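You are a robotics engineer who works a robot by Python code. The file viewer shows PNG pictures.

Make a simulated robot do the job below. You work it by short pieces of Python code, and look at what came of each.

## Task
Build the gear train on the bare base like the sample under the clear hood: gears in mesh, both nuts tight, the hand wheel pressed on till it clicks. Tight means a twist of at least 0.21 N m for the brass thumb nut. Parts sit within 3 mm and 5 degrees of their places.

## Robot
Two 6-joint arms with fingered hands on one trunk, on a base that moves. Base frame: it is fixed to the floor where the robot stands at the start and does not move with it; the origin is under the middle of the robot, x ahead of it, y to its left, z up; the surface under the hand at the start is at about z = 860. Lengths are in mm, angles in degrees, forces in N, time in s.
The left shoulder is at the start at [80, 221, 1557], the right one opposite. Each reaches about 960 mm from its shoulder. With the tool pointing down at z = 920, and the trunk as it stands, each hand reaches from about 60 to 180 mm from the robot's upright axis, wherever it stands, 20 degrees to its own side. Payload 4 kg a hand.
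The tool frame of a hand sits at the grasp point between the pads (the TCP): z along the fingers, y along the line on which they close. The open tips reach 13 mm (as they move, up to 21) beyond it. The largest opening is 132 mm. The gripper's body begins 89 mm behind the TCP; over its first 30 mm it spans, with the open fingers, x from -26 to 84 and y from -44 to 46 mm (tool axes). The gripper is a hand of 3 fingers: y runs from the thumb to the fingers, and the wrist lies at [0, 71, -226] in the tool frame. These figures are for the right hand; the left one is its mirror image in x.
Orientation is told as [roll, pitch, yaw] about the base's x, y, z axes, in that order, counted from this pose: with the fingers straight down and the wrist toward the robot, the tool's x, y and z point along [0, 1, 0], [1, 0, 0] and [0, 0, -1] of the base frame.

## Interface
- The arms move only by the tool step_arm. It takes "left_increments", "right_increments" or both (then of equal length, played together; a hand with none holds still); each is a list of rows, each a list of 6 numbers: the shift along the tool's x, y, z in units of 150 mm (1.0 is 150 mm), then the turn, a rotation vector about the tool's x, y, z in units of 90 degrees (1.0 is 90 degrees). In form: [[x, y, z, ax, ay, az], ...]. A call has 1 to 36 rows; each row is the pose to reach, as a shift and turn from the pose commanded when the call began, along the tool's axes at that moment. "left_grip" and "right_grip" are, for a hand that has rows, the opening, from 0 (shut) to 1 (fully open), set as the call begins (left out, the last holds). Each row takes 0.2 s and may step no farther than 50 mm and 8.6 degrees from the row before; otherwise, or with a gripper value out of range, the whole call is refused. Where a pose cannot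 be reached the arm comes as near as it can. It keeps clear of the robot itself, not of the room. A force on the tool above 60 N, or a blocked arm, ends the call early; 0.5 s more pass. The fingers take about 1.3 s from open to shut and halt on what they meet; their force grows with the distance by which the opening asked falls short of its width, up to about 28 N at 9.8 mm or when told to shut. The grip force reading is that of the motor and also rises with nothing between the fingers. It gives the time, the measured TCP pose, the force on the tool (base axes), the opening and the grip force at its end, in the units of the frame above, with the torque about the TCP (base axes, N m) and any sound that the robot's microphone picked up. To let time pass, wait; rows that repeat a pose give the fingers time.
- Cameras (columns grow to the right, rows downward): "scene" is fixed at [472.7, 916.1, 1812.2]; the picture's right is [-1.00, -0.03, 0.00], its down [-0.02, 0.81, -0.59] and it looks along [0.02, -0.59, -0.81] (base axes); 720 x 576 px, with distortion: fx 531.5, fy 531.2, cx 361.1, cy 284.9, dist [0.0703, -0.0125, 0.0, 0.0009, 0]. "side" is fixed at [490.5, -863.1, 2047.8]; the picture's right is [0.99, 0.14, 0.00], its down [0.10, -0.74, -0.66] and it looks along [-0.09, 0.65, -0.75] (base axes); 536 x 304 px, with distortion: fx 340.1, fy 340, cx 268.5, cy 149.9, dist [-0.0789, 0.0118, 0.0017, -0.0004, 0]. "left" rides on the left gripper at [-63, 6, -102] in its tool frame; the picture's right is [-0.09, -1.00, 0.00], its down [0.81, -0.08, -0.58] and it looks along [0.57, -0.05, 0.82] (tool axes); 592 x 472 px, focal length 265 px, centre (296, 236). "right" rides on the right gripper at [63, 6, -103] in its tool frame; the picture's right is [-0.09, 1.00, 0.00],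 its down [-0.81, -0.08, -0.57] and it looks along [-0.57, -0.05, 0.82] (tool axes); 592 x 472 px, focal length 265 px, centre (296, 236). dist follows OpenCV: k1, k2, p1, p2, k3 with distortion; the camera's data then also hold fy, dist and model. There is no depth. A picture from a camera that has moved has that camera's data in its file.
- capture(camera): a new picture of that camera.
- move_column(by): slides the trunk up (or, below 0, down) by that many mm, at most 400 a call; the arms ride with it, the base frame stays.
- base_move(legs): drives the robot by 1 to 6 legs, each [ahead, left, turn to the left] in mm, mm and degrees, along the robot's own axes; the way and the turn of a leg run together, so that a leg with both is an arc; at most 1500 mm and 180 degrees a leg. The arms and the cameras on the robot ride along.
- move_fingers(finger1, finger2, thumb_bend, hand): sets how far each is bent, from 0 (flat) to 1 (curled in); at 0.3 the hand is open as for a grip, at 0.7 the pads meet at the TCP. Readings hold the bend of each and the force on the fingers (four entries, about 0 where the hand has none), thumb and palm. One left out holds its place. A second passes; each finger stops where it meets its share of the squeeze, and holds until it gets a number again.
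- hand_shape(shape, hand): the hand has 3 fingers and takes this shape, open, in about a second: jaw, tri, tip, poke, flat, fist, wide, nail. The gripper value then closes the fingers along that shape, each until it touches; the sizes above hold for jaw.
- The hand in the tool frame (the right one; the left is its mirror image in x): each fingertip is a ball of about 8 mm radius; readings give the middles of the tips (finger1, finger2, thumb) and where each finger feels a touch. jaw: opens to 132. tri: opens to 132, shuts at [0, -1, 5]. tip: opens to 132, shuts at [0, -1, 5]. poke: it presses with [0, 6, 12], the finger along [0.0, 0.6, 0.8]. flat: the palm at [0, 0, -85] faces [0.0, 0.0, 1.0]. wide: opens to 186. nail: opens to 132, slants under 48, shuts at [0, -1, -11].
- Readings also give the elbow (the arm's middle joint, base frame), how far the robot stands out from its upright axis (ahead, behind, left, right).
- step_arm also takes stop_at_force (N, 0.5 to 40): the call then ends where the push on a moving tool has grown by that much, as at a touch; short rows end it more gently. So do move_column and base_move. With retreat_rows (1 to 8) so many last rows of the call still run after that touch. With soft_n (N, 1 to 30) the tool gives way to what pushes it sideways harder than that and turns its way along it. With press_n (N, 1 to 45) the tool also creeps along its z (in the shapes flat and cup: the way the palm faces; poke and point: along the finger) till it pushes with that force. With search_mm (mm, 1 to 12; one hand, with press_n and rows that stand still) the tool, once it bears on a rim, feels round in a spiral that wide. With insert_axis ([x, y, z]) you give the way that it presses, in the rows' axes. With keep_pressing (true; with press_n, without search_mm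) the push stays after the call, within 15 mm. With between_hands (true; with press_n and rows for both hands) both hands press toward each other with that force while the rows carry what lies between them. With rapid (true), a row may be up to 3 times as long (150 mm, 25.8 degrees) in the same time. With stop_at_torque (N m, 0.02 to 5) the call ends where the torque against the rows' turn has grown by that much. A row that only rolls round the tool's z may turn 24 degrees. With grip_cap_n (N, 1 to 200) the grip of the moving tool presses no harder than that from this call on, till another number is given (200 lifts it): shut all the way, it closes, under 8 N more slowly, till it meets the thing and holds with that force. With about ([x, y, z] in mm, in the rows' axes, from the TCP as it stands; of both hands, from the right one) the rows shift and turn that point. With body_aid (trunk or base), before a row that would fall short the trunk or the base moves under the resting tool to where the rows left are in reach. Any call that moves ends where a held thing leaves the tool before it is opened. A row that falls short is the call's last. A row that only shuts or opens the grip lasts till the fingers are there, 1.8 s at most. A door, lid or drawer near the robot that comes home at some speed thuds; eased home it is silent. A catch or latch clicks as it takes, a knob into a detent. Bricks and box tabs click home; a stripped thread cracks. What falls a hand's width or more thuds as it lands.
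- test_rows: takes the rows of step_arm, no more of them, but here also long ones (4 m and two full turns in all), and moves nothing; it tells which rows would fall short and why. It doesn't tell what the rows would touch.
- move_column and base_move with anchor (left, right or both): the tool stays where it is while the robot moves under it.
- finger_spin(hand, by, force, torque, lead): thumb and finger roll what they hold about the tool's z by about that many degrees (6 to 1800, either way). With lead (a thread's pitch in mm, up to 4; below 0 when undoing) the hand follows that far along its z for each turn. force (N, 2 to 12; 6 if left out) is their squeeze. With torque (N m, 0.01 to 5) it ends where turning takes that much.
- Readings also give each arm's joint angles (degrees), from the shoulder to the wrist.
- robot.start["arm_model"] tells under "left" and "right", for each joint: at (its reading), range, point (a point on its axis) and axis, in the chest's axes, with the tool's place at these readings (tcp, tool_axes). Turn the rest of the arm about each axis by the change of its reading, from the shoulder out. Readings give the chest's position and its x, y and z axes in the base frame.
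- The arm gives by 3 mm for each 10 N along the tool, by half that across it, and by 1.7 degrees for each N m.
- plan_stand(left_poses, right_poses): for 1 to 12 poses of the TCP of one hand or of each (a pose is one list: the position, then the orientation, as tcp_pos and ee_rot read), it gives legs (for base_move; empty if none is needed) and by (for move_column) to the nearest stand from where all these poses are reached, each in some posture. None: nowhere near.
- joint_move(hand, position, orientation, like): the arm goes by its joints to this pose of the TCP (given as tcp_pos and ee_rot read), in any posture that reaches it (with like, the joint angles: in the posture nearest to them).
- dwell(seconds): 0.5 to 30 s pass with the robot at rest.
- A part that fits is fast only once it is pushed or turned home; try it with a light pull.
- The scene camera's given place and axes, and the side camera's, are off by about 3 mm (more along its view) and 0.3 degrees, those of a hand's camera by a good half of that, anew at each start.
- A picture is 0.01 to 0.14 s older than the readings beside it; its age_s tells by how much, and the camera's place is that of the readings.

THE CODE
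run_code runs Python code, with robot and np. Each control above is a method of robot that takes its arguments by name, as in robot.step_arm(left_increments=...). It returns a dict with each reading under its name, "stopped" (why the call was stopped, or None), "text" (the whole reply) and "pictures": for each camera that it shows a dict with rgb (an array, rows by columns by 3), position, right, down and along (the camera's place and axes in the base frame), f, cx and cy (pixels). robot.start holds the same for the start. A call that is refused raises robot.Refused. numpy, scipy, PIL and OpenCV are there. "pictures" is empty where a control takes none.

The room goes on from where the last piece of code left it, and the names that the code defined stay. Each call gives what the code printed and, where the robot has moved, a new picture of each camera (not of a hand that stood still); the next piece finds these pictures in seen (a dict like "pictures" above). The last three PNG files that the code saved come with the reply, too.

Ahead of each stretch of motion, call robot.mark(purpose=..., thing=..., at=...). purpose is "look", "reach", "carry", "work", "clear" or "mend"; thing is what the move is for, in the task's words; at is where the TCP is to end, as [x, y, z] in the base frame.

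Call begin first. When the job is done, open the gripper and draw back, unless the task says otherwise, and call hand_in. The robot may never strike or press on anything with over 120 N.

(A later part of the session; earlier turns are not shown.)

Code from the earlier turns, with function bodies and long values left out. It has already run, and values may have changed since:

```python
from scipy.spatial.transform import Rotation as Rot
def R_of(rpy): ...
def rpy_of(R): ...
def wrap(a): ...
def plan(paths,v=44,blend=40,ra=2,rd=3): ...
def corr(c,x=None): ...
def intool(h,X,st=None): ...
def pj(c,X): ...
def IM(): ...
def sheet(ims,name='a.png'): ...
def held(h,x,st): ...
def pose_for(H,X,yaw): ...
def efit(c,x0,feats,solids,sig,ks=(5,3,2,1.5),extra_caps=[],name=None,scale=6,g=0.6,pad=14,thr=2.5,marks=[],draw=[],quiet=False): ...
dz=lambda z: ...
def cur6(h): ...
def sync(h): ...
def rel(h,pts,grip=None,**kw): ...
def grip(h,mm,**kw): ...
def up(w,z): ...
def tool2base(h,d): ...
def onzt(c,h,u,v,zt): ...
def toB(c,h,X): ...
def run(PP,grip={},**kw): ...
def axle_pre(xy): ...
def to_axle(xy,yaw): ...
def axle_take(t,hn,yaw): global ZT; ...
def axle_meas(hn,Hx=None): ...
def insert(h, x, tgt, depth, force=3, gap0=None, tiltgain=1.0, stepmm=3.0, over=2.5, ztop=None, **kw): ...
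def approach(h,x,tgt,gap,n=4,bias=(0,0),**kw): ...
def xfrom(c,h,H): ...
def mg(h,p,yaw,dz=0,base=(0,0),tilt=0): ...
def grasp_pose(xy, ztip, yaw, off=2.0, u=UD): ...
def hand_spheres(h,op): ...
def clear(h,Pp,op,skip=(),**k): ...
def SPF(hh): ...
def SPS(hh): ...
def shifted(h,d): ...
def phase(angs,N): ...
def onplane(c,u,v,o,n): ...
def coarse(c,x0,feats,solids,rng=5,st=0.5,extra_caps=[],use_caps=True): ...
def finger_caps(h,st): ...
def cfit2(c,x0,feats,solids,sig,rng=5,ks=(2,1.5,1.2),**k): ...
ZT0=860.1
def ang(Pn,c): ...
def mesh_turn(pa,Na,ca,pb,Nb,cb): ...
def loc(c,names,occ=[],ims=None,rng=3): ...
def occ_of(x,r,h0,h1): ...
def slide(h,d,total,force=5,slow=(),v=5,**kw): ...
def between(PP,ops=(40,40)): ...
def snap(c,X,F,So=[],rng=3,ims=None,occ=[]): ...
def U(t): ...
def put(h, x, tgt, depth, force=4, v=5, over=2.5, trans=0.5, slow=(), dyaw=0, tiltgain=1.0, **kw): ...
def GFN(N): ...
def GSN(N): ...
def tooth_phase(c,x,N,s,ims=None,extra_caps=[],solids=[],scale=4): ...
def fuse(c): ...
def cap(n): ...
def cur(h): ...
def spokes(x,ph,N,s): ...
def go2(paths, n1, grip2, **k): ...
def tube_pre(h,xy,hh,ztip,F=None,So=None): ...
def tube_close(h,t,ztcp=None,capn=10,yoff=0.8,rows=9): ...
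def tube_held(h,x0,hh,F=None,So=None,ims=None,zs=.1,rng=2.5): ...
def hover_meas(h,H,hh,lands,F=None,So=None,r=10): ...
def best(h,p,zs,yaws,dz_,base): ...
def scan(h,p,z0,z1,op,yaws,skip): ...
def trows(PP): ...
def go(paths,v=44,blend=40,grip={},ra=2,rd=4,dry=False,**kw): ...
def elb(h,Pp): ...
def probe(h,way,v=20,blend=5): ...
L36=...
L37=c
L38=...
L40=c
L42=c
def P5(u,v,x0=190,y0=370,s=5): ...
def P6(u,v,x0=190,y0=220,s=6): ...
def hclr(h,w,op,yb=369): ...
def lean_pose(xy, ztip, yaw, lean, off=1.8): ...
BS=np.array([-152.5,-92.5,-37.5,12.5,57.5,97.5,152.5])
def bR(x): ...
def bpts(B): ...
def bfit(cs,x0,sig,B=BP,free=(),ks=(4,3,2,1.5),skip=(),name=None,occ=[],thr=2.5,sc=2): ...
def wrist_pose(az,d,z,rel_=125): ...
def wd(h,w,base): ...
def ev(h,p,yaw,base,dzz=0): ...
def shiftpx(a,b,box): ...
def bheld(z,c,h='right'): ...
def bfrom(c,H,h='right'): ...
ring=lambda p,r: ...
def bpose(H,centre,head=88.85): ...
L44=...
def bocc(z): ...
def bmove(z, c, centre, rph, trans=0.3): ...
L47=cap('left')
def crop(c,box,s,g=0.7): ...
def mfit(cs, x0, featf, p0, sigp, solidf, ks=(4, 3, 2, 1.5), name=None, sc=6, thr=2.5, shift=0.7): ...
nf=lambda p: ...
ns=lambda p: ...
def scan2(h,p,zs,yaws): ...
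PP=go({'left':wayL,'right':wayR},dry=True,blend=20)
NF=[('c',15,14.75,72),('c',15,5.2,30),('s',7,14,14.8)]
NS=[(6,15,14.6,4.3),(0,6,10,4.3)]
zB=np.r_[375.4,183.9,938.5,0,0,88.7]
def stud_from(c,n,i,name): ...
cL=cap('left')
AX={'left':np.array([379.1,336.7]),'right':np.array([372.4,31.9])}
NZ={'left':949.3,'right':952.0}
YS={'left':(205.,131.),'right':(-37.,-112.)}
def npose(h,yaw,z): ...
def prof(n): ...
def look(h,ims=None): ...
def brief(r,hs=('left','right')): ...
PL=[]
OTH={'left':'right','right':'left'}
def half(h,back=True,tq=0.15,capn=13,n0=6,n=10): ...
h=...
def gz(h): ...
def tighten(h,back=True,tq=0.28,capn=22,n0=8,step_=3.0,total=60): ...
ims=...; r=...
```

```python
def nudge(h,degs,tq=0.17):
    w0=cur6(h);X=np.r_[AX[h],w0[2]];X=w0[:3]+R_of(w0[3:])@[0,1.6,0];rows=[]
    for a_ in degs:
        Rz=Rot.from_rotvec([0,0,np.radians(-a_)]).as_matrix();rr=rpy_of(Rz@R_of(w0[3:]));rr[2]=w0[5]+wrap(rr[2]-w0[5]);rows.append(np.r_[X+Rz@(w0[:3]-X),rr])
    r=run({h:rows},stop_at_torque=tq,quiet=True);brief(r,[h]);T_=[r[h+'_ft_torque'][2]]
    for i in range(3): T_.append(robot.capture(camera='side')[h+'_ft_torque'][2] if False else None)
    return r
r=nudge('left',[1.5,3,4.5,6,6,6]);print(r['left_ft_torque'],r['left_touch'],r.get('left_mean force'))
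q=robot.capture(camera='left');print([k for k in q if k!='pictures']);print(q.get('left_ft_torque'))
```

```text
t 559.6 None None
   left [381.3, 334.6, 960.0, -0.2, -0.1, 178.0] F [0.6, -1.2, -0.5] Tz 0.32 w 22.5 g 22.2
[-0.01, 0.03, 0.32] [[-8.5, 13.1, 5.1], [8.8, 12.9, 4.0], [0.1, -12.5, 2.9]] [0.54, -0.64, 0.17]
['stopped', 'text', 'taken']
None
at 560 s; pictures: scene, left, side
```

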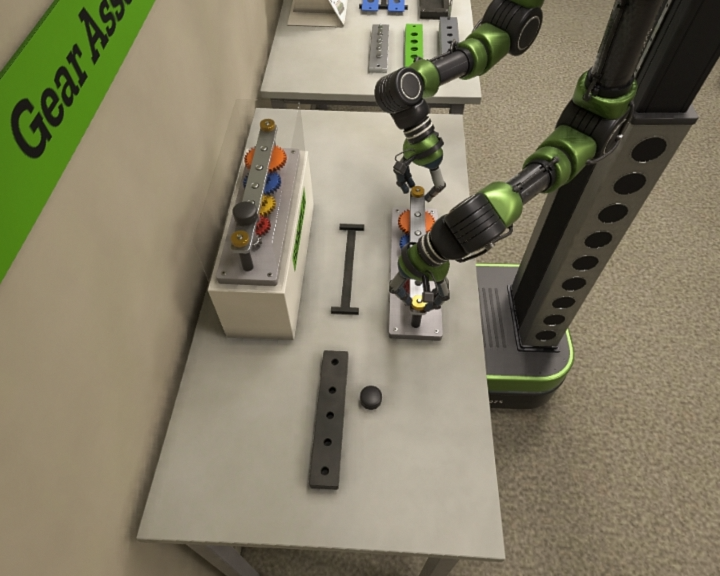

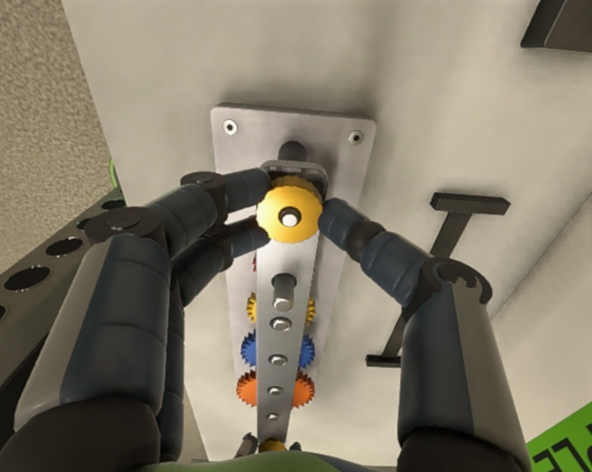

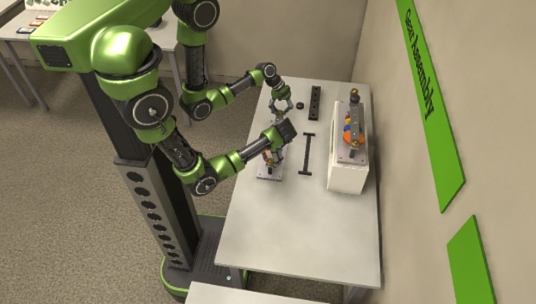

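```python
wf=lambda p:[('c',p[1],p[0],80),('s',p[1]-7,p[1]-1,p[0])]
wsd=lambda p:[(0,p[1],p[0]-.3),(p[1],p[1]+2.5,p[0]-7)]
cands=[c_ for c_ in (L36,L37,L38,L40,L42,L44,L47) if 15<pj(corr(c_),np.array([[469,500,880.]]))[0][0]<580]
print([np.round(pj(corr(c_),np.array([[469,500,880.]]))[0]).tolist() for c_ in cands])
zw=mfit([L37,L44,L38,L42],np.r_[469,500,ZT0],wf,[21,22],[2,3],wsd,name='w.png',sc=5,ks=(5,4,3,2,1.5))
S=cap('scene');sheet([crop(S,(225,195,270,240),12,0.8),crop(S,(348,375,393,420),12,0.8)],'s.png')
```

```text
[[485.0, 304.0], [501.0, 327.0], [18.0, 309.0], [500.0, 74.0], [500.0, 73.0]]
xy [468.95, 498.41] p [20.5, 18.24] offs [0.3, -0.3, 0.7, -0.0, 0.6, -0.3, -0.2, -0.2, -0.5, 0.0, -0.1, -0.2]
at 560 s; pictures: w.png, s.png
```

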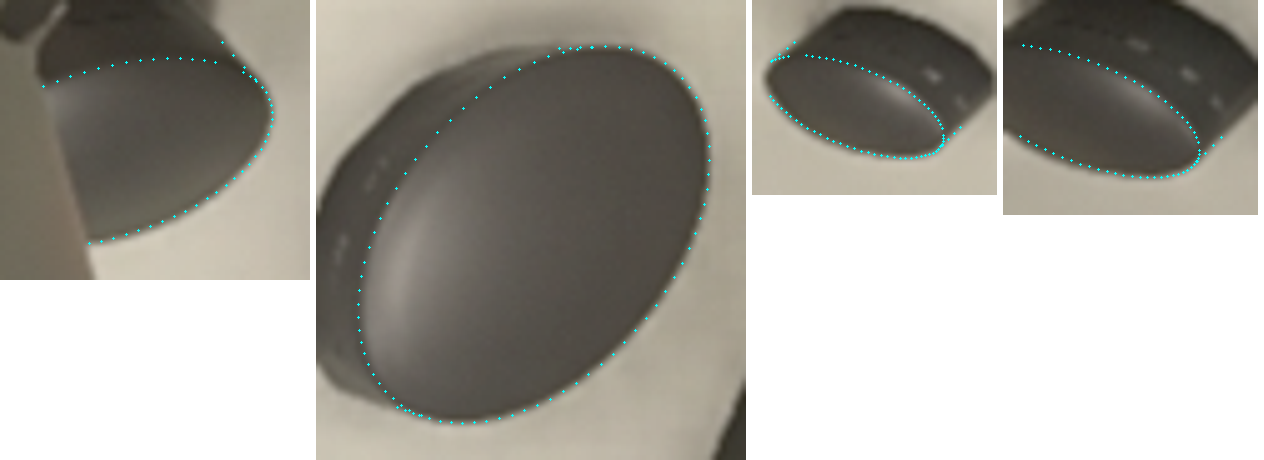

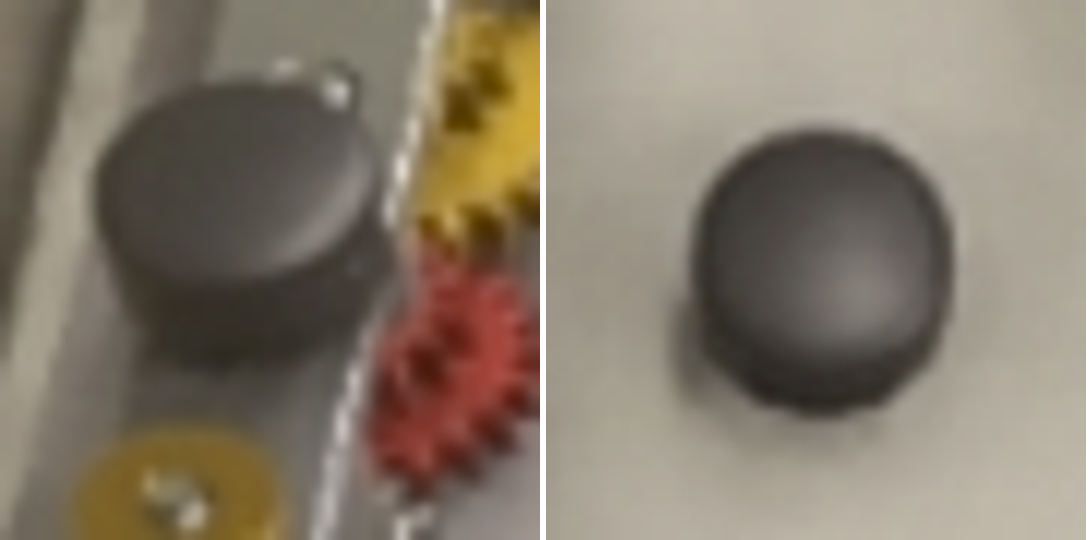

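```python
def turn_rows(h,n0=6,n=10):
    w0=cur6(h);y0=w0[5];y1=YS[h][1]
    return [w0+(npose(h,y0,gz(h))-w0)*min(1,(i+1)/2) for i in range(n0)]+[npose(h,y0+(y1-y0)*k,gz(h)-0.4*k) for k in prof(n)]
def back_rows(o,n=10,n0=3):
    w0=cur6(o);y0=w0[5];y1=YS[o][0]
    return [w0]*n0+[npose(o,y0+(y1-y0)*k,gz(o))+max(0,1-(i+1)/3)*(w0-npose(o,y0,gz(o))) for i,k in enumerate(prof(n))]
def pad(PP):
    n=max(len(v) for v in PP.values());return {h:list(v)+[v[-1]]*(n-len(v)) for h,v in PP.items()}
WH=np.array([469.0,498.4]);wl=grasp_pose(WH,896,150,off=0.5,u=U(0.));w0=cur6('left')
wayL=[np.r_[w0[:2],992,0,0,178],np.r_[440,445,975,0,0,158],np.r_[wl[:2],930,wl[3:]],wl]
PL=[w0]*4+list(plan({'left':wayL},44,15,2,4)['left']);NZ['right']=947.9
PP=pad({'left':PL,'right':turn_rows('right')});print(len(PP['left']),trows(PP)[:40]);print(np.round(PL))
robot.mark(purpose='reach',thing='hand wheel',at=[wl[0],wl[1],876])
r=run(PP,{'left':54,'right':0},stop_at_torque=0.15,grip_cap_n=13,quiet=True);brief(r)
ims=IM();look('right',ims)
WF=[('c',18.2,20.5,90),('s',10,17,20.6)];WS=[(0,18.2,20.2),(18.2,20.5,13)]
cL=cap('left');xw=cfit2(cL,np.r_[WH,ZT0,0,0],WF,WS,[3,3,.7,.1,.1],rng=4,name=ims,scale=5,pad=30);print(intool('left',xw[:3],cL['st']));sheet(ims)
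```

```text
Traceback (most recent call last):
  File "code189", line 11, in <module>
    PL=[w0]*4+list(plan({'left':wayL},44,15,2,4)['left']);NZ['right']=947.9
                   ~~~~^^^^^^^^^^^^^^^^^^^^^^^^^
  File "code8", line 55, in plan
    n=max(nrows(c[1][-1],v,ra,rd) for c in cv.values())
  File "code8", line 55, in <genexpr>
    n=max(nrows(c[1][-1],v,ra,rd) for c in cv.values())
          ~~~~~^^^^^^^^^^^^^^^^^^
  File "code8", line 28, in nrows
    while prof(n,ra,rd)[1]*L>v: n+=1
          ~~~~^^^^^^^^^
TypeError: prof() takes 1 positional argument but 3 were given
at 560 s; pictures: none, as the robot has not moved
```

```python
import linecache,ast
src=''.join(linecache.getlines('code8'));node=[n for n in ast.parse(src).body if isinstance(n,ast.FunctionDef) and n.name=='prof'][0]
code=ast.get_source_segment(src,node);print(code)
_sp=prof;ns_={'np':np};exec(code,ns_);_op=ns_['prof']
def prof(n,*a): return _op(n,*a) if a else _sp(n)
PL=[w0]*4+list(plan({'left':wayL},44,15,2,4)['left']);NZ['right']=947.9
PP=pad({'left':PL,'right':turn_rows('right')});print(len(PP['left']),trows(PP)[:40]);print(np.round(PL))
```

```text
16 every row is in reach
left fingertips at
[[381. 335. 960.   0.  -0. 178.]
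 [381. 335. 960.   0.  -0. 178.]
 [381. 335. 960.   0.  -0. 178.]
 [381. 335. 960.   0.  -0. 178.]
 [381. 335. 974.   0.  -0. 178.]
 [389. 349. 990.   0.   0. 175.]
 [409. 386. 984.   0.   0. 169.]
 [428. 423. 978.   0.   0. 162.]
 [447. 458. 964.   0.   0. 156.]
 [460. 482. 944.   0.   0. 152.]
 [469. 497. 926.   0.   0. 150.]
 [469. 498. 909.   0.   0. 150.]
 [469. 498. 900.   0.   0. 150.]]
at 560 s; pictures: scene, side
```

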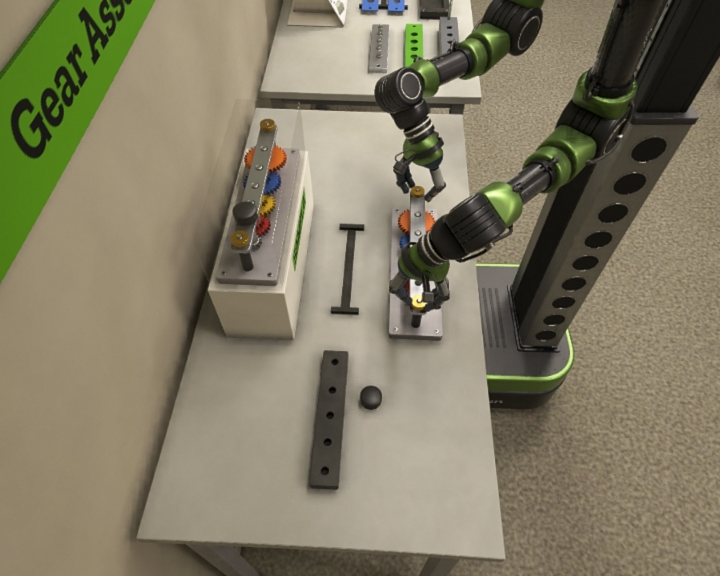

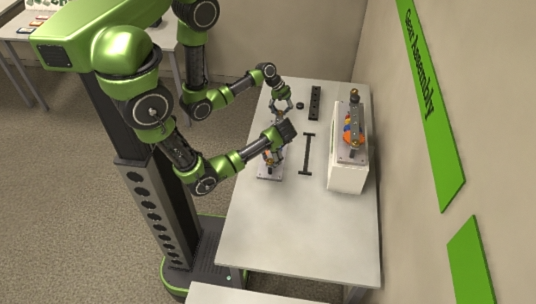

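```python
PL=[w0]*5+list(plan({'left':wayL},34,15,2,4)['left'])
PP=pad({'left':PL,'right':turn_rows('right')});print(len(PP['left']))
robot.mark(purpose='reach',thing='hand wheel',at=[wl[0],wl[1],876])
r=run(PP,{'left':54,'right':0},stop_at_torque=0.15,grip_cap_n=13,quiet=True);brief(r)
ims=IM();look('right',ims)
WF=[('c',18.2,20.5,90),('s',10,17,20.6)];WS=[(0,18.2,20.2),(18.2,20.5,13)]
cL=cap('left');xw=cfit2(cL,np.r_[WH,ZT0,0,0],WF,WS,[3,3,.7,.1,.1],rng=4,name=ims,scale=5,pad=30);print(intool('left',xw[:3],cL['st']));sheet(ims)
```

```text
16
t 564.2 None None
   left [471.1, 497.9, 903.2, 0.4, 0.1, 149.6] F [-0.7, -0.3, 0.9] Tz 0.03 w 53.9 g 0.1
   right [374.0, 33.6, 962.0, -0.3, 0.3, -111.9] F [2.2, 3.0, -0.1] Tz 0.03 w 20.9 g 13.2
   right nut [372.1, 32.2, 948.3] in tool [-0.1, 2.1, 14.3] stud out 2.1
  fit [469.58, 499.1, 860.56, 0.01, 0.01] n 98 med res px 0.16
[ 0.6  1.9 42.9]
at 564 s; pictures: scene, right, left, side, a.png
```

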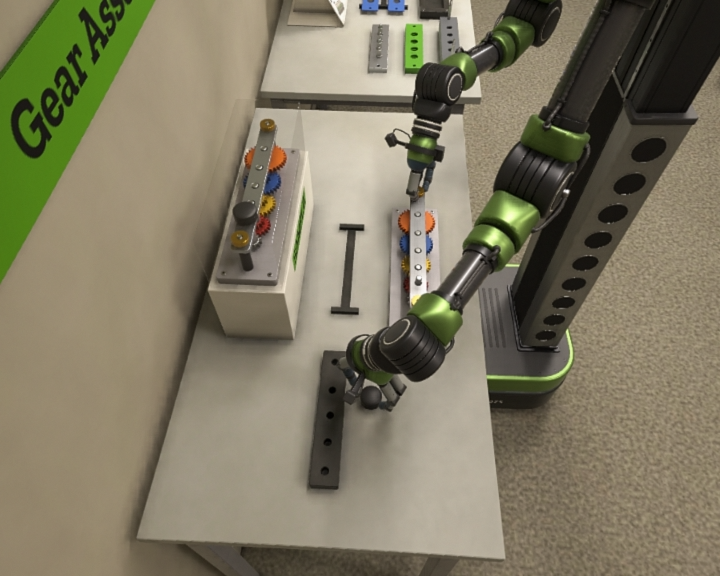

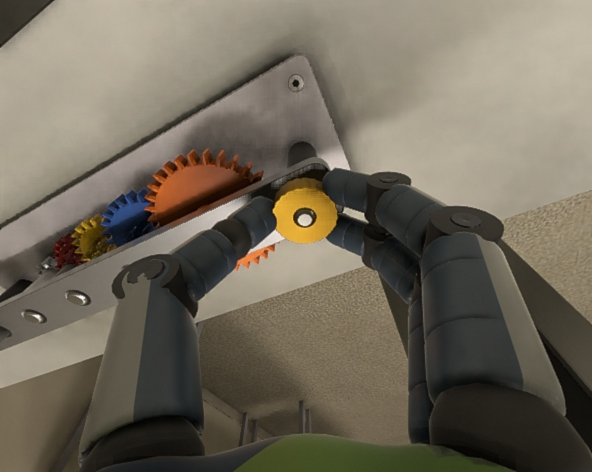

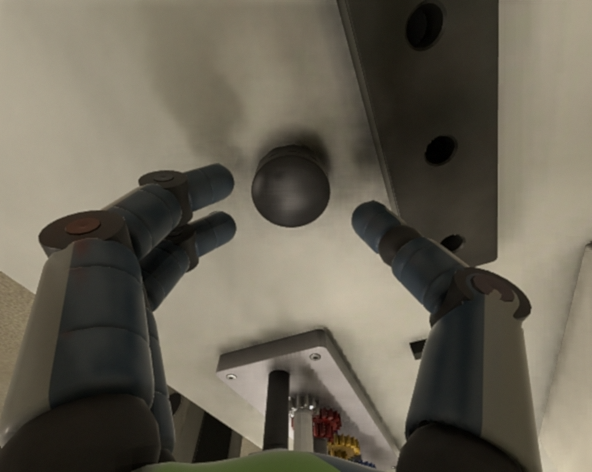

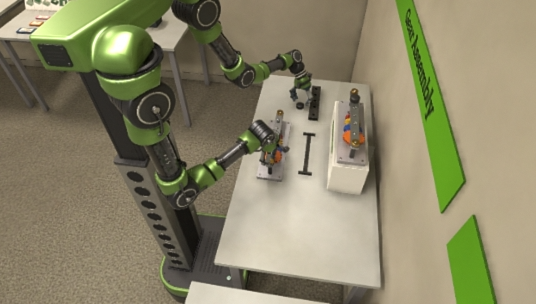

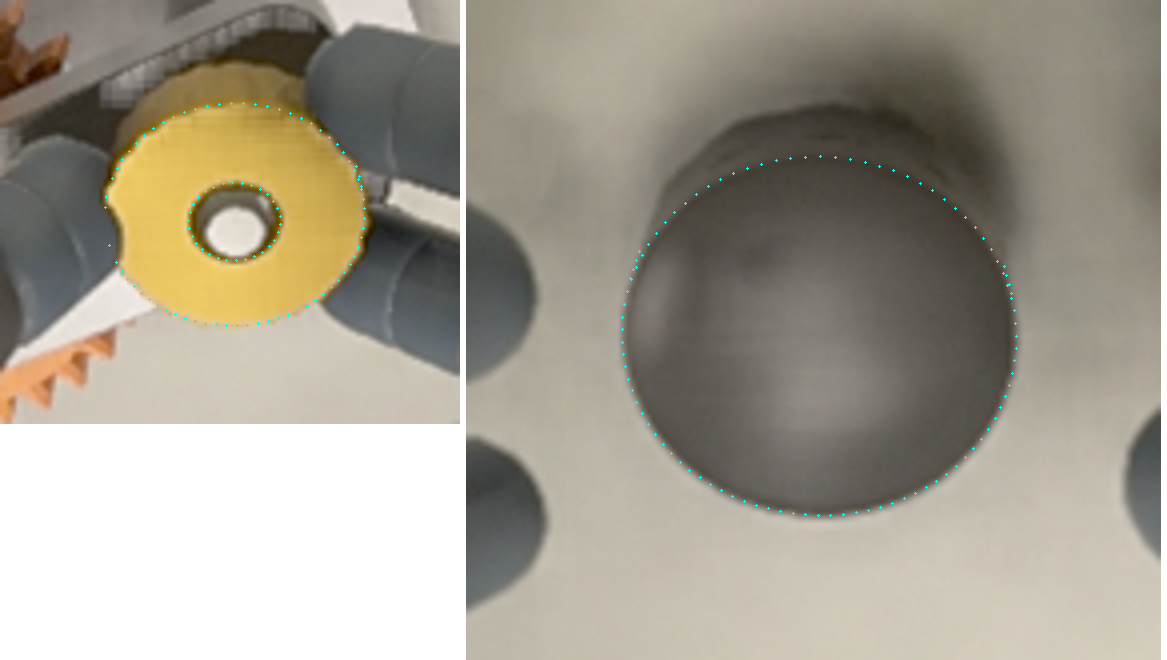

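```python
wl=grasp_pose(xw[:2],872.2,150,off=0.8,u=U(0.));w0=cur6('left')
PL=[w0+(wl-w0)*k for k in (0.2,0.45,0.7,0.87,0.96,1)];NZ['right']=947.7
r=run(pad({'left':PL,'right':back_rows('right')}),{'right':37},quiet=True);brief(r)
cL=cap('left');xw=cfit2(cL,xw,WF,WS,[3,3,.7,.1,.1],rng=3);t=intool('left',xw[:3],cL['st']);print(t)
wl=shifted('left',[t[0],t[1]-0.8,np.clip(t[2]-16.5,-1.5,1.5)])
r=run(pad({'left':[wl],'right':turn_rows('right')}),{'left':0,'right':0},stop_at_torque=0.15,grip_cap_n=15,quiet=True);brief(r);print(r.get('left_touch'),r['left_fingertips'])
ims=IM();look('right',ims);cL,xw,HL=tube_held('left',xw,20,WF,WS,ims=ims,zs=1);sheet(ims)
```

```text
t 567.2 None None
   left [470.2, 497.1, 877.6, -0.4, 0.3, 149.7] F [-0.6, -0.4, 0.9] Tz 0.02 w 53.9 g 0.2
   right [369.7, 32.6, 963.7, 0.2, 0.0, -37.3] F [0.6, 0.0, -0.4] Tz -0.02 w 37.1 g 0.0
  fit [469.18, 498.76, 860.51, 0.01, 0.03] n 95 med res px 0.17
[ 0.4  1.4 17.2]
t 570.8 None None
   left [470.3, 496.9, 877.1, -0.4, 0.3, 149.7] F [0.5, -0.2, 0.7] Tz 0.02 w 35.0 g 15.2
   right [374.0, 32.9, 961.4, -0.1, -0.2, -111.7] F [1.7, 0.4, 0.2] Tz 0.0 w 21.2 g 15.2
[[-8.7, 19.5, 5.3], [8.8, 20.6, 5.2], [-0.3, -18.7, 3.8]] [[-11.7, 25.1, 5.3], [11.7, 26.3, 4.6], [0.5, -24.9, 4.2]]
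   right nut [372.5, 31.4, 948.0] in tool [-0.3, 1.5, 14.0] stud out 2.3
  fit [468.73, 498.1, 860.49, -0.21, 0.72] n 87 med res px 0.14
held [ 1.1  1.6 16.8] [-0.015, 0.005, -1.0]
at 571 s; pictures: scene, left, side, a.png
```

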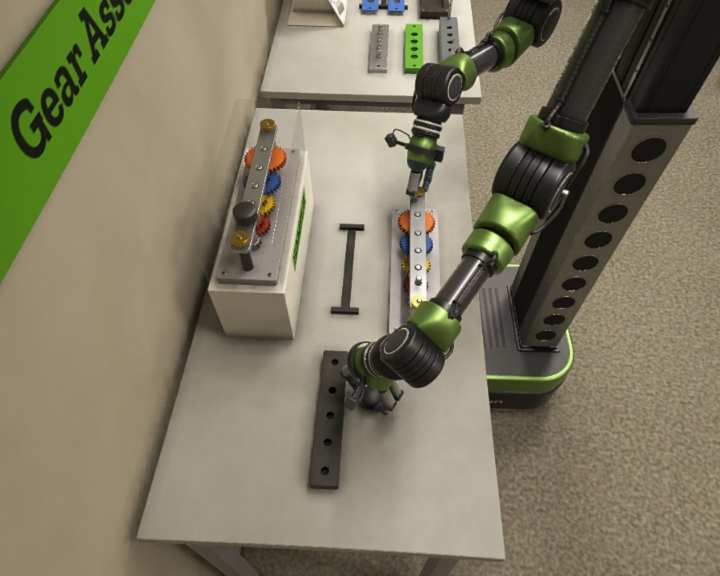

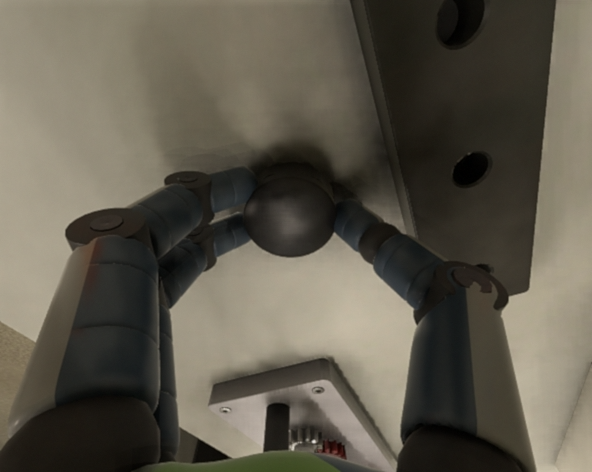

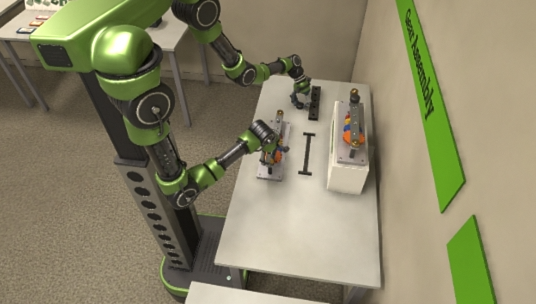

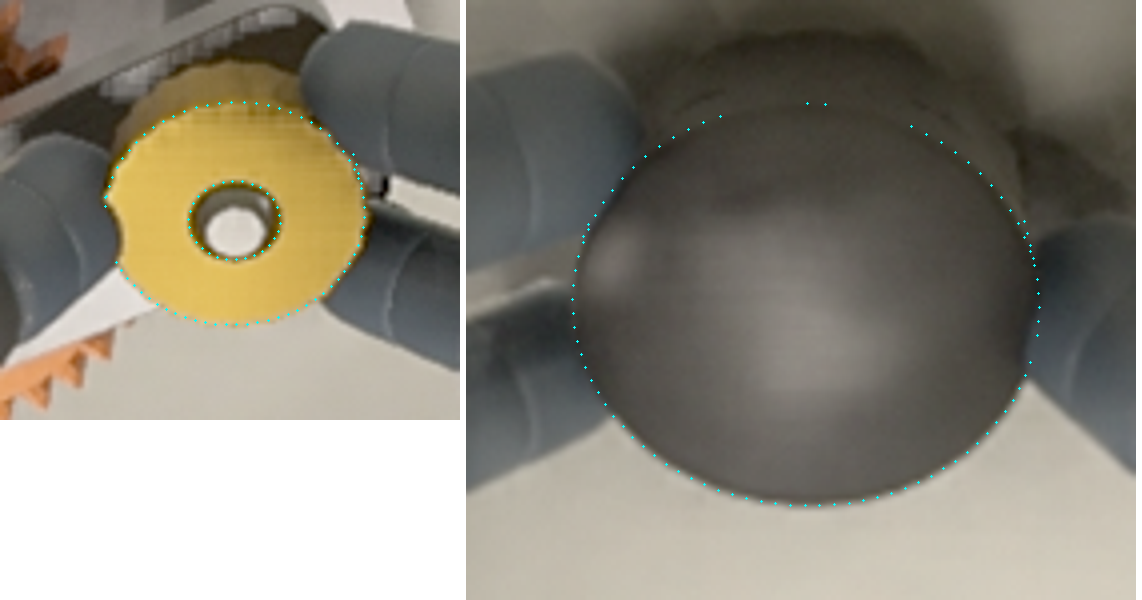

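```python
wl=pose_for(HL,[378.0,281.7,977],165);w0=cur6('left')
wayL=[w0+dz(45),np.r_[425,380,1000,0,0,159],np.r_[wl[:2],1002,wl[3:]],wl]
PL=plan({'left':wayL},36,25,3,4)['left'];NZ['right']=947.4
PP=pad({'left':list(PL),'right':back_rows('right')});tt=trows(PP);print(len(PL),tt[:30]);print(np.round(PL))
if 'short' not in tt:
    robot.mark(purpose='carry',thing='hand wheel',at=[wl[0],wl[1],969])
    r=run(PP,{'right':37},quiet=True);brief(r)
    robot.mark(purpose='work',thing='brass thumb nut',at=[372,32,962.7])
    for i in range(6):
        r=run({'right':turn_rows('right')},{'right':0},stop_at_torque=0.15,grip_cap_n=14,quiet=True);brief(r,['right']);look('right')
        if r['stopped'] or abs(r['right_ft_torque'][2])>0.1: break
        NZ['right']-=0.2
        r=run({'right':back_rows('right')},{'right':37},quiet=True)
```

```text
12 every row is in reach
left fin
[[ 470.  498.  885.   -0.    0.  150.]
 [ 470.  497.  903.   -0.    0.  150.]
 [ 466.  487.  927.   -0.    0.  151.]
 [ 456.  460.  947.   -0.    0.  153.]
 [ 445.  432.  965.   -0.    0.  155.]
 [ 434.  404.  984.   -0.    0.  157.]
 [ 422.  375.  998.   -0.   -0.  159.]
 [ 408.  343. 1001.   -0.   -0.  161.]
 [ 396.  317. 1001.   -1.   -0.  163.]
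 [ 387.  298. 1002.   -1.   -0.  164.]
 [ 381.  285.  999.   -1.   -0.  165.]
 [ 380.  282.  994.   -1.   -0.  165.]]
t 574.5 None None
   left [381.3, 282.9, 995.1, -0.8, -0.6, 164.8] F [-0.7, -0.7, -0.1] Tz 0.0 w 35.0 g 14.9
   right [370.1, 32.6, 964.2, 0.1, 0.1, -37.3] F [0.0, -0.4, 1.5] Tz 0.04 w 36.7 g 0.0
t 579.0 None None
   right [373.1, 34.7, 962.1, 0.0, -0.2, -111.9] F [0.0, 1.7, 0.3] Tz 0.06 w 22.4 g 14.1
   right nut [372.0, 32.2, 947.4] in tool [0.1, 1.4, 14.6] stud out 2.5
t 586.6 None None
   right [373.0, 34.5, 961.9, 0.0, 0.1, -112.0] F [-2.1, 1.9, 0.6] Tz 0.03 w 22.1 g 14.0
   right nut [372.7, 33.2, 947.0] in tool [-0.0, 1.1, 15.3] stud out 2.7
t 595.1 None None
   right [372.9, 32.7, 961.9, 0.0, -0.3, -112.2] F [0.0, 1.2, 0.2] Tz 0.06 w 21.6 g 13.9
   right nut [371.9, 31.6, 947.5] in tool [0.0, 1.2, 14.9] stud out 3.0
t 603.2 None None
   right [373.5, 33.5, 961.6, 0.3, -0.2, -111.9] F [0.7, 0.7, 0.2] Tz 0.1 w 22.3 g 14.0
   right nut [372.2, 32.1, 947.3] in tool [-0.4, 1.2, 14.7] stud out 3.1
t 610.4 stopped in row 10 (right hand): the torque grew by the amount asked; the commanded pose is now the measured one None
   right [372.8, 32.1, 961.9, -0.4, 0.1, -59.3] F [-0.1, 1.4, -0.1] Tz 0.08 w 22.8 g 13.6
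   right nut [372.8, 31.3, 946.9] in tool [0.3, 0.9, 15.1] stud out 3.3
at 610 s; pictures: scene, right, left, side
```

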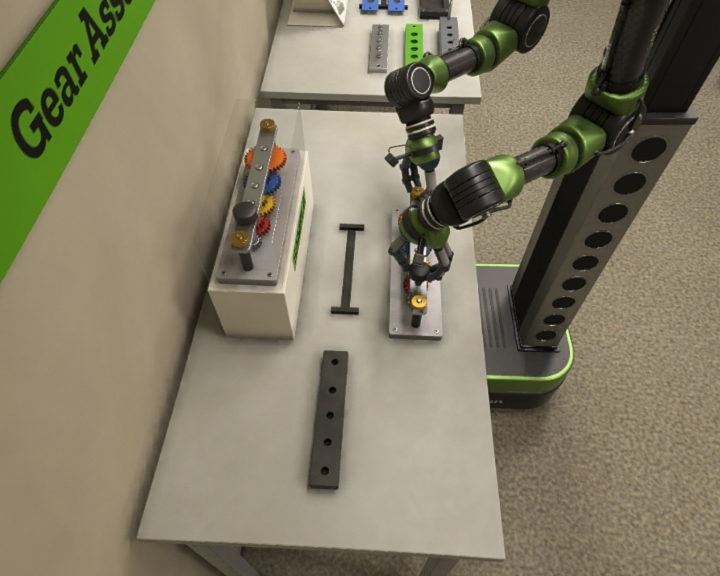

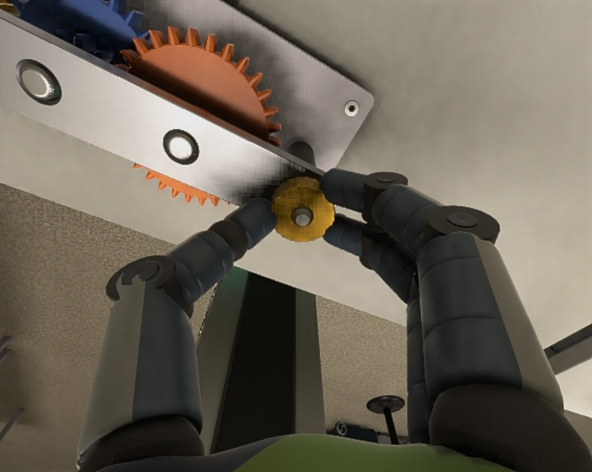

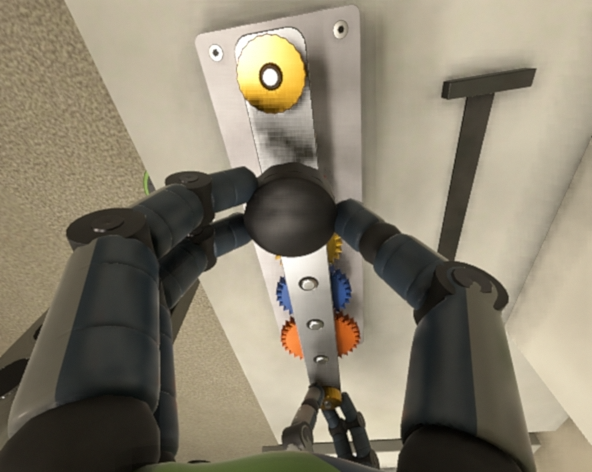

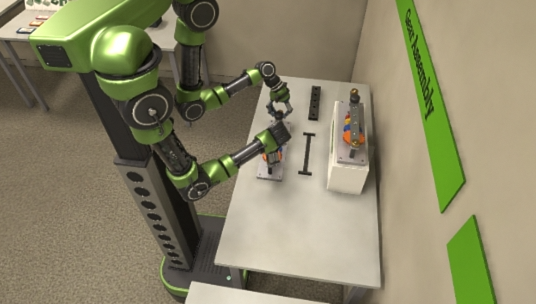

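```python
def turn_on(h,degs,tq,capn=None):
    w0=cur6(h);X=w0[:3]+R_of(w0[3:])@[0,1.2,0];rows=[]
    for a_ in degs:
        Rz=Rot.from_rotvec([0,0,np.radians(-a_)]).as_matrix();rr=rpy_of(Rz@R_of(w0[3:]));rr[2]=w0[5]+wrap(rr[2]-w0[5]);rows.append(np.r_[X+Rz@(w0[:3]-X),rr])
    kw=dict(grip_cap_n=capn) if capn else {}
    r=run({h:rows},{h:0} if capn else {},stop_at_torque=tq,quiet=True,**kw);brief(r,[h]);print(r[h+'_ft_torque'],r.get(h+'_mean force'));return r
r=turn_on('right',[0,0,0]+list(np.arange(2.5,41,2.5)),0.22,22)
if r['right_ft_torque'][2]<0.28:
    d=float(np.clip((0.32-r['right_ft_torque'][2])/0.018,2,7));r=turn_on('right',[d*.25,d*.5,d*.75,d,d,d],0.2)
look('right')
```

```text
t 615.0 stopped in row 11 (right hand): the torque grew by the amount asked; the commanded pose is now the measured one None
   right [373.4, 32.6, 962.9, 0.0, -0.2, -76.7] F [0.9, 1.3, 0.5] Tz 0.19 w 22.0 g 22.0
[-0.05, -0.02, 0.19] None
t 616.6 None None
   right [373.8, 32.7, 963.0, 0.0, 0.1, -83.4] F [1.0, 0.9, 0.2] Tz 0.33 w 22.1 g 22.0
[-0.03, -0.02, 0.33] [1.41, 0.41, -0.32]
   right nut [372.6, 32.4, 946.4] in tool [-1.2, 1.0, 15.8] stud out 2.9
at 617 s; pictures: scene, right, side
```

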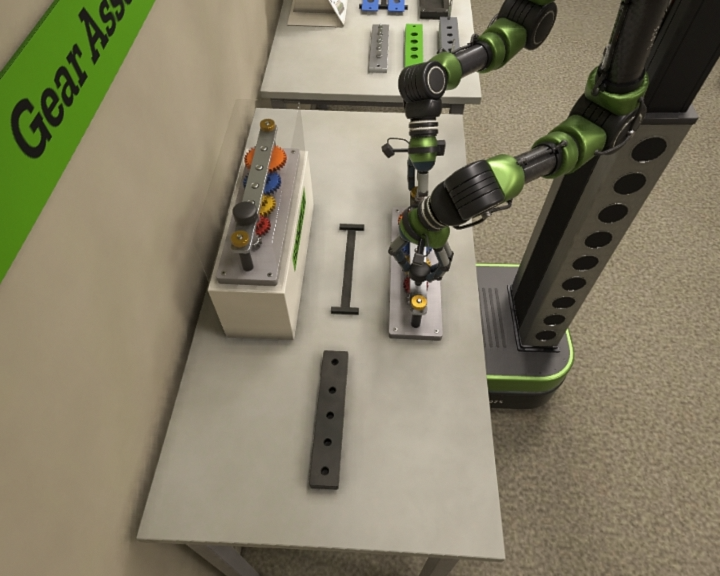

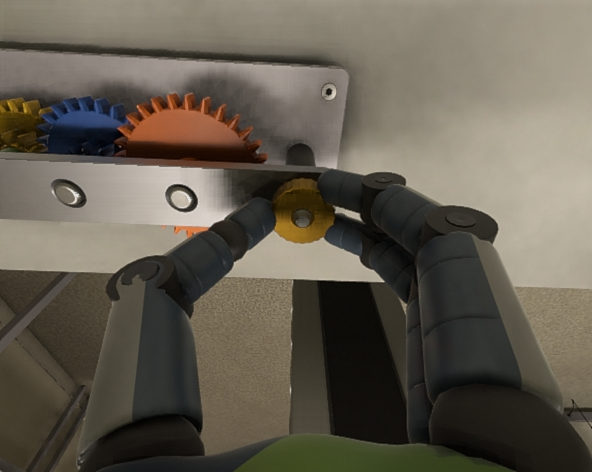

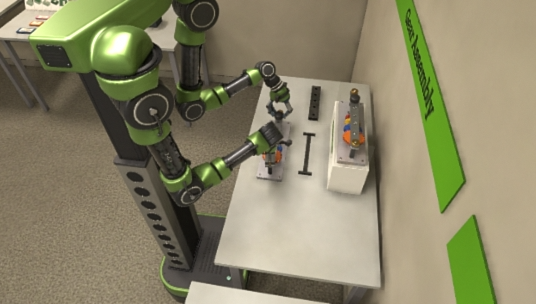

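```python
w0=cur6('right');wr=np.r_[430,-110,1040,0,0,-92.]
PR=[w0]*4+list(plan({'right':[np.r_[w0[:2],1000,0,0,w0[5]],wr]},36,25,2,4)['right'])
robot.mark(purpose='clear',thing='brass thumb nut',at=wr[:3].tolist())
tt=trows({'right':PR});print(tt[:30])
r=run({'right':PR},{'right':50},quiet=True);brief(r)
sync('left');ims=IM()
cL=cap('left');L51=cL;xw=efit(cL,xfrom(cL,'left',HL),WF,WS,[2,2,1,3,3],ks=(3,2,1.5),name=ims,scale=5,pad=25);H_=held('left',xw,cL['st']);print(HL[0],H_[0],np.round(H_[1],3).tolist())
xn=cfit2(cL,np.r_[AX['left'],946.6,0,0],NF,NS,[3,3,.7,.05,.05],rng=3,name=ims,scale=4)
sheet(ims)
zl=bfit([cL],zB,[3,3,.7,.05,.05,.4],ks=(3,2,1.5),occ=occ_of(xw,21,0,20)+occ_of(xn,15,4,15),skip=(0,4,5,6),name='bl.png',sc=3);print(zl[:3]+bR(zl)@[BS[5],0,0],zl[:3]+bR(zl)@[BS[6],0,0])
```

```text
every row is in reach
right fi
t 621.3 None None
   left [381.4, 282.5, 994.0, -0.8, -0.6, 164.8] F [-0.2, -0.1, -0.1] Tz -0.01 w 35.1 g 14.1
   right [426.2, -109.7, 1037.9, -0.2, 0.0, -92.4] F [-0.9, 0.5, 0.2] Tz -0.03 w 50.2 g 0.1
  fit [378.79, 282.93, 977.3, 0.74, -0.12] n 90 med res px 0.14
[ 1.1  1.6 16.8] [ 1.1  1.3 16.9] [-0.015, -0.003, -1.0]
  fit [379.02, 336.77, 946.01, 0.0, -0.0] n 109 med res px 0.22
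  bridge [375.34, 184.46, 938.52, 0.0, -0.01, 88.67] n 295 med res 0.26
[377.6 281.9 938.5] [378.9 336.9 938.6]
at 621 s; pictures: scene, right, side, a.png, bl.png
```

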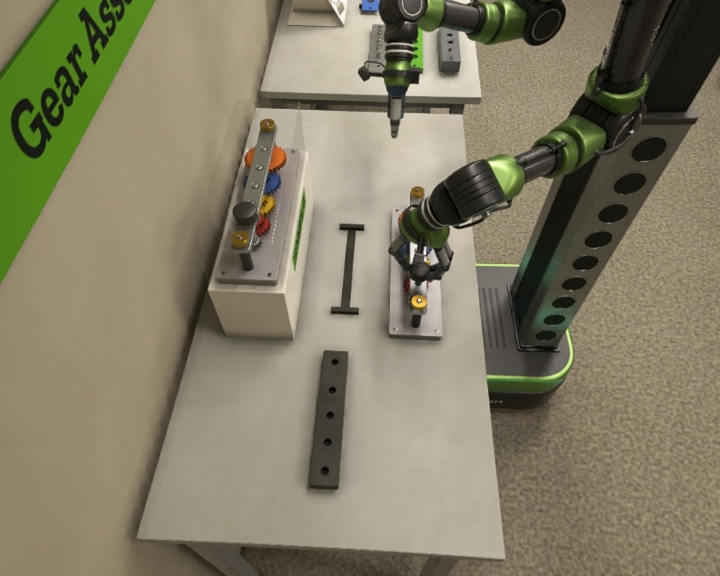

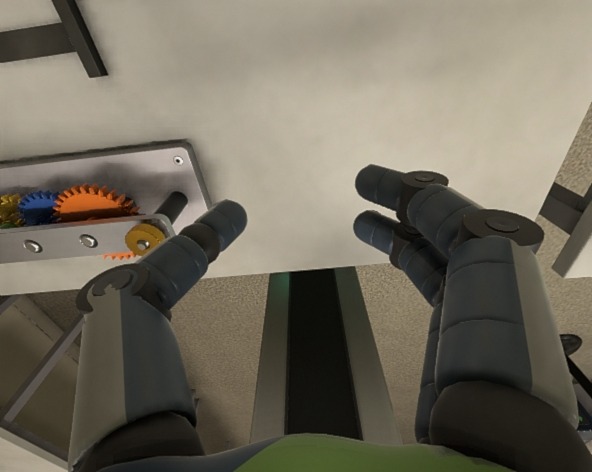

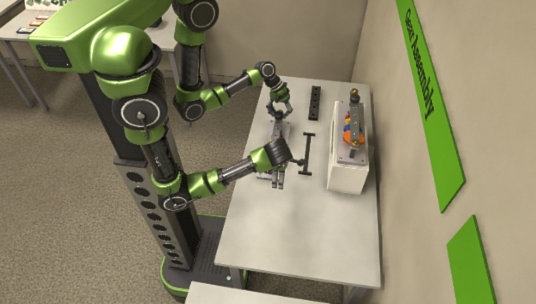

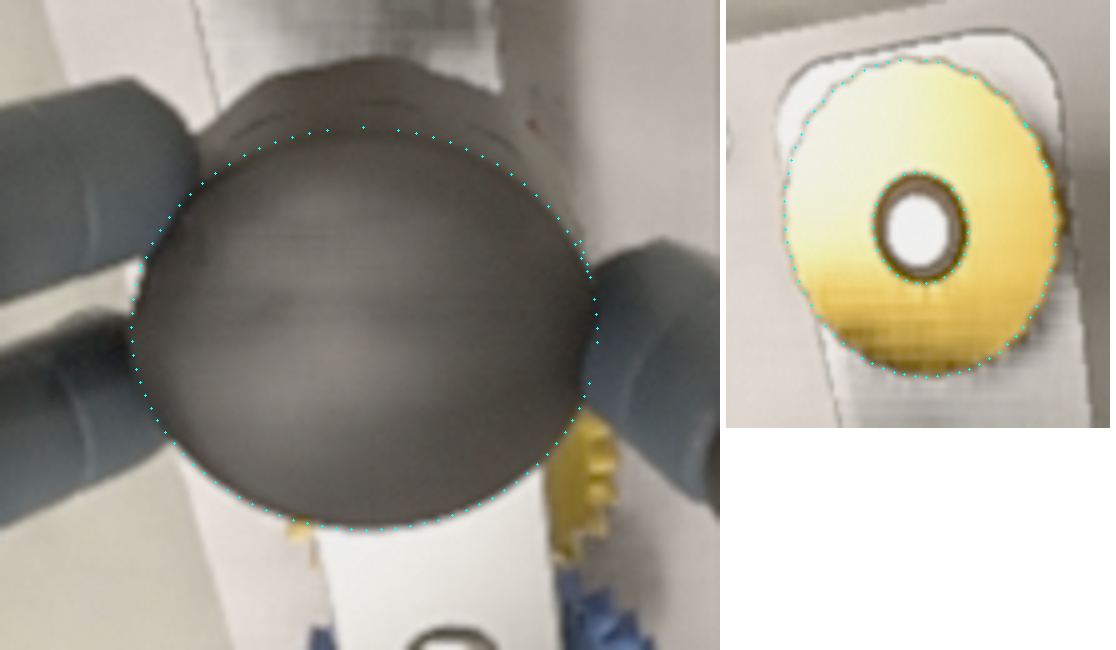

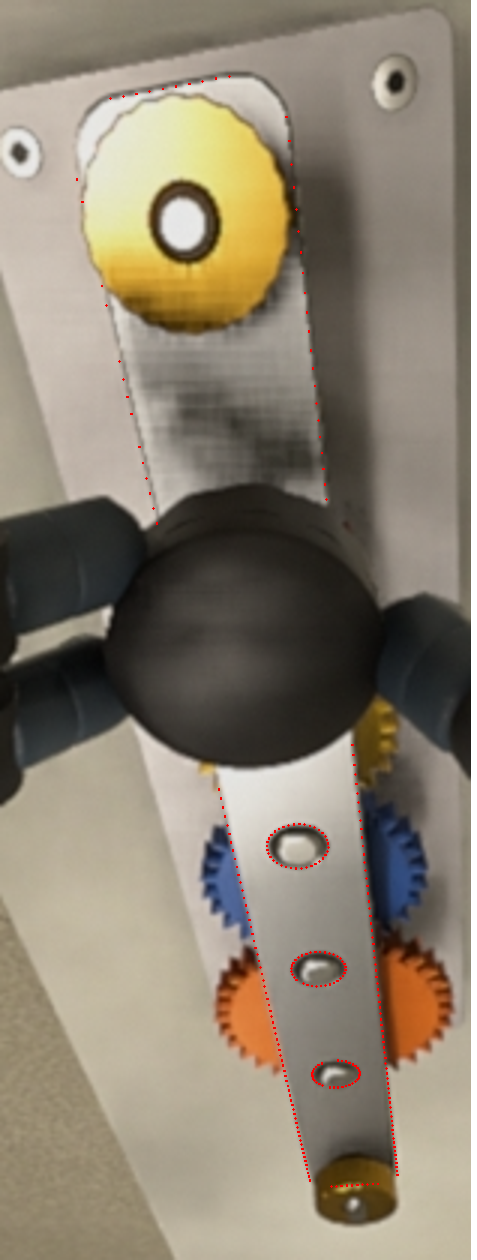

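```python
HL=H_;robot.mark(purpose='carry',thing='hand wheel',at=[379.5,281,969])
r=put('left',xw,np.array([377.7,281.85,966]),14,force=4,trans=0.0,tiltgain=0.7,over=2,v=2.5,grip={'left':0},grip_cap_n=26)
def wlook():
    ims=IM();c=cap('left');x=efit(c,xfrom(c,'left',HL),WF,WS,[2,2,2,3,3],ks=(4,3,2,1.5),name=ims,scale=4,pad=25);H=held('left',x,c['st']);print(H[0],np.round(H[1],3).tolist())
    xn=cfit2(c,np.r_[AX['left'],946.6,0,0],NF,NS,[3,3,2,.05,.05],rng=3,name=ims,scale=4);sheet(ims);print('wheel underside above nut underside %.1f'%(x[2]-xn[2]));return c,x,H
L52,xw,H_=wlook()
```

```text
shift [-1.2 -1.1  0.  -0.1  0.5  0. ] gap 11.3 expect z 968.7 11
t 624.3 stopped: stopped in row 11 (left hand): the force on the tool changed by as much as was asked; the commanded pose now lies on the row's line, as far along as the tool got | sound: None
left [381.0, 281.6, 969.4] [-0.9, -0.1, 164.7] F [0.4, -0.4, -0.6] T [-0.05, -0.03, 0.01] w 34.7 g 25.9 ff [12.1, 13.2, 0.0, 0.0, 24.7, 0.0]
  err [ 0.8  0.2  2.7 -0.  -0.  -0.1] tips [[-12.0, 24.6, 4.0], [13.1, 25.1, 5.0], [0.5, -24.9, 4.2]] meanF None
  fit [378.69, 281.46, 953.05, 0.65, 0.92] n 84 med res px 0.13
[ 1.6  1.4 16.9] [-0.035, -0.005, -0.999]
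  fit [379.97, 336.39, 945.85, -0.0, 0.01] n 110 med res px 0.29
wheel underside above nut underside 7.2
at 624 s; pictures: scene, left, side, a.png
```

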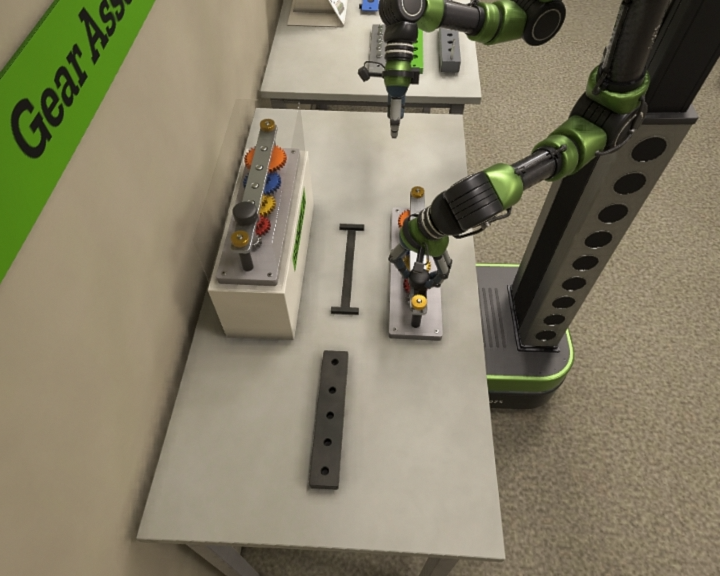

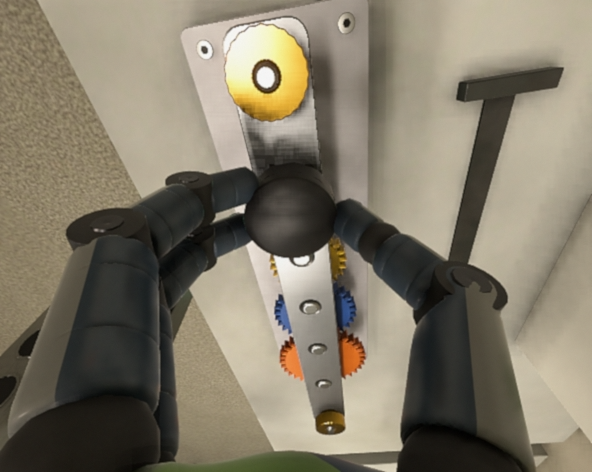

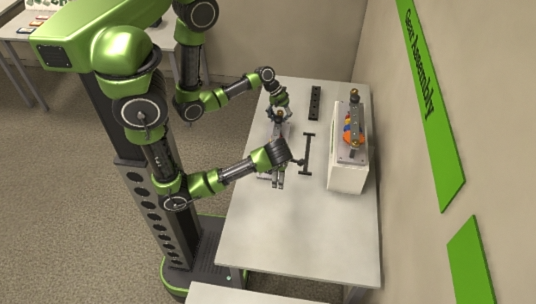

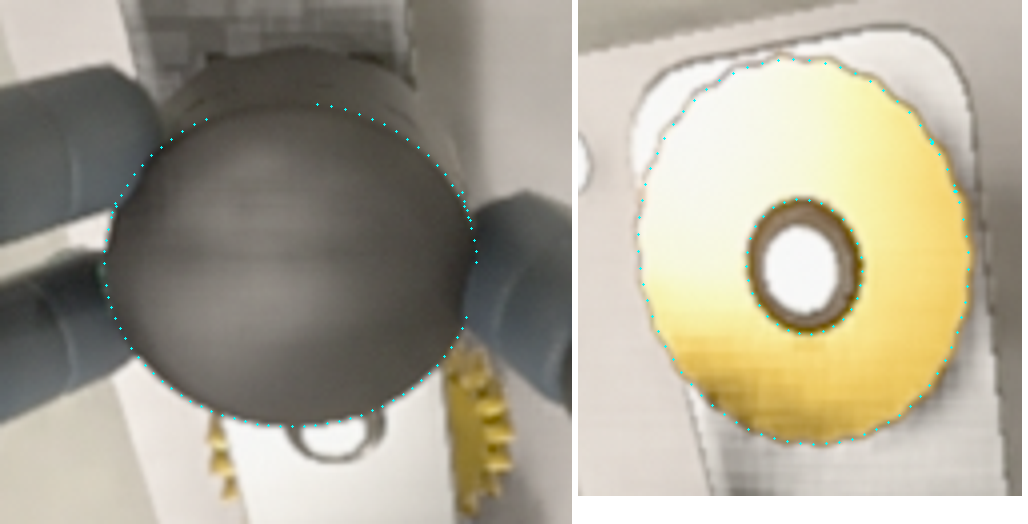

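```python
robot.mark(purpose='work',thing='hand wheel',at=[380.5,281.5,966.5])
w=cur6('left')
r=run({'left':[w]*8},press_n=22);print(r['text'][:500]);print([ (k,r[k]) for k in r if 'sound' in k])
L53,xw,H_=wlook()
```

```text
t 626.0 stopped: None | sound: None
left [380.0, 282.6, 964.2] [-1.4, -0.1, 164.9] F [0.4, 0.8, 20.5] T [0.04, 0.14, -0.05] w 36.3 g 26.2 ff [15.4, 16.2, 0.0, 0.0, 27.6, 0.1]
  err [-1.   1.  -5.2 -0.5  0.   0.2] tips [[-12.1, 23.8, 4.0], [11.4, 24.1, 4.0], [-0.4, -24.0, 3.5]] meanF [0.11, 0.82, 15.13]
time_s: 626.0
left_tcp_pos: [380.0, 282.6, 964.2]
left_ee_rot: [-1.4, -0.1, 164.9]
left_contact_force: [0.4, 0.8, 20.5]
left_mean force: [0.11, 0.82, 15.13]
left_ft_torque: [0.04, 0.14, -0.05]
left_grip_width: 36.3
left_grasp_force: 26.2
left_shape: tip
left_bend: [0.61, 0.6, 0.59]
left_finger forces: [15.4, 16.2, 0.0, 0.0, 27.6, 0.1]
left_fingertips: [[-12.1, 23.8, 4.0], [11.4, 24.1, 4.0], [-0.4, -24.0, 3.5]]
left_touch: [[-9.2, 19.4, 3.2], [8.4, 21.2, 3.9], [-0.7, -19.0, 2.0]]
left_joint angle
[]
  fit [377.76, 281.62, 952.39, -0.07, 1.51] n 91 med res px 0.14
[ 1.6  1.8 12.4] [-0.049, 0.009, -0.999]
  fit [379.09, 336.28, 945.54, 0.0, -0.01] n 110 med res px 0.34
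wheel underside above nut underside 6.8
at 626 s; pictures: scene, left, side, a.png
```

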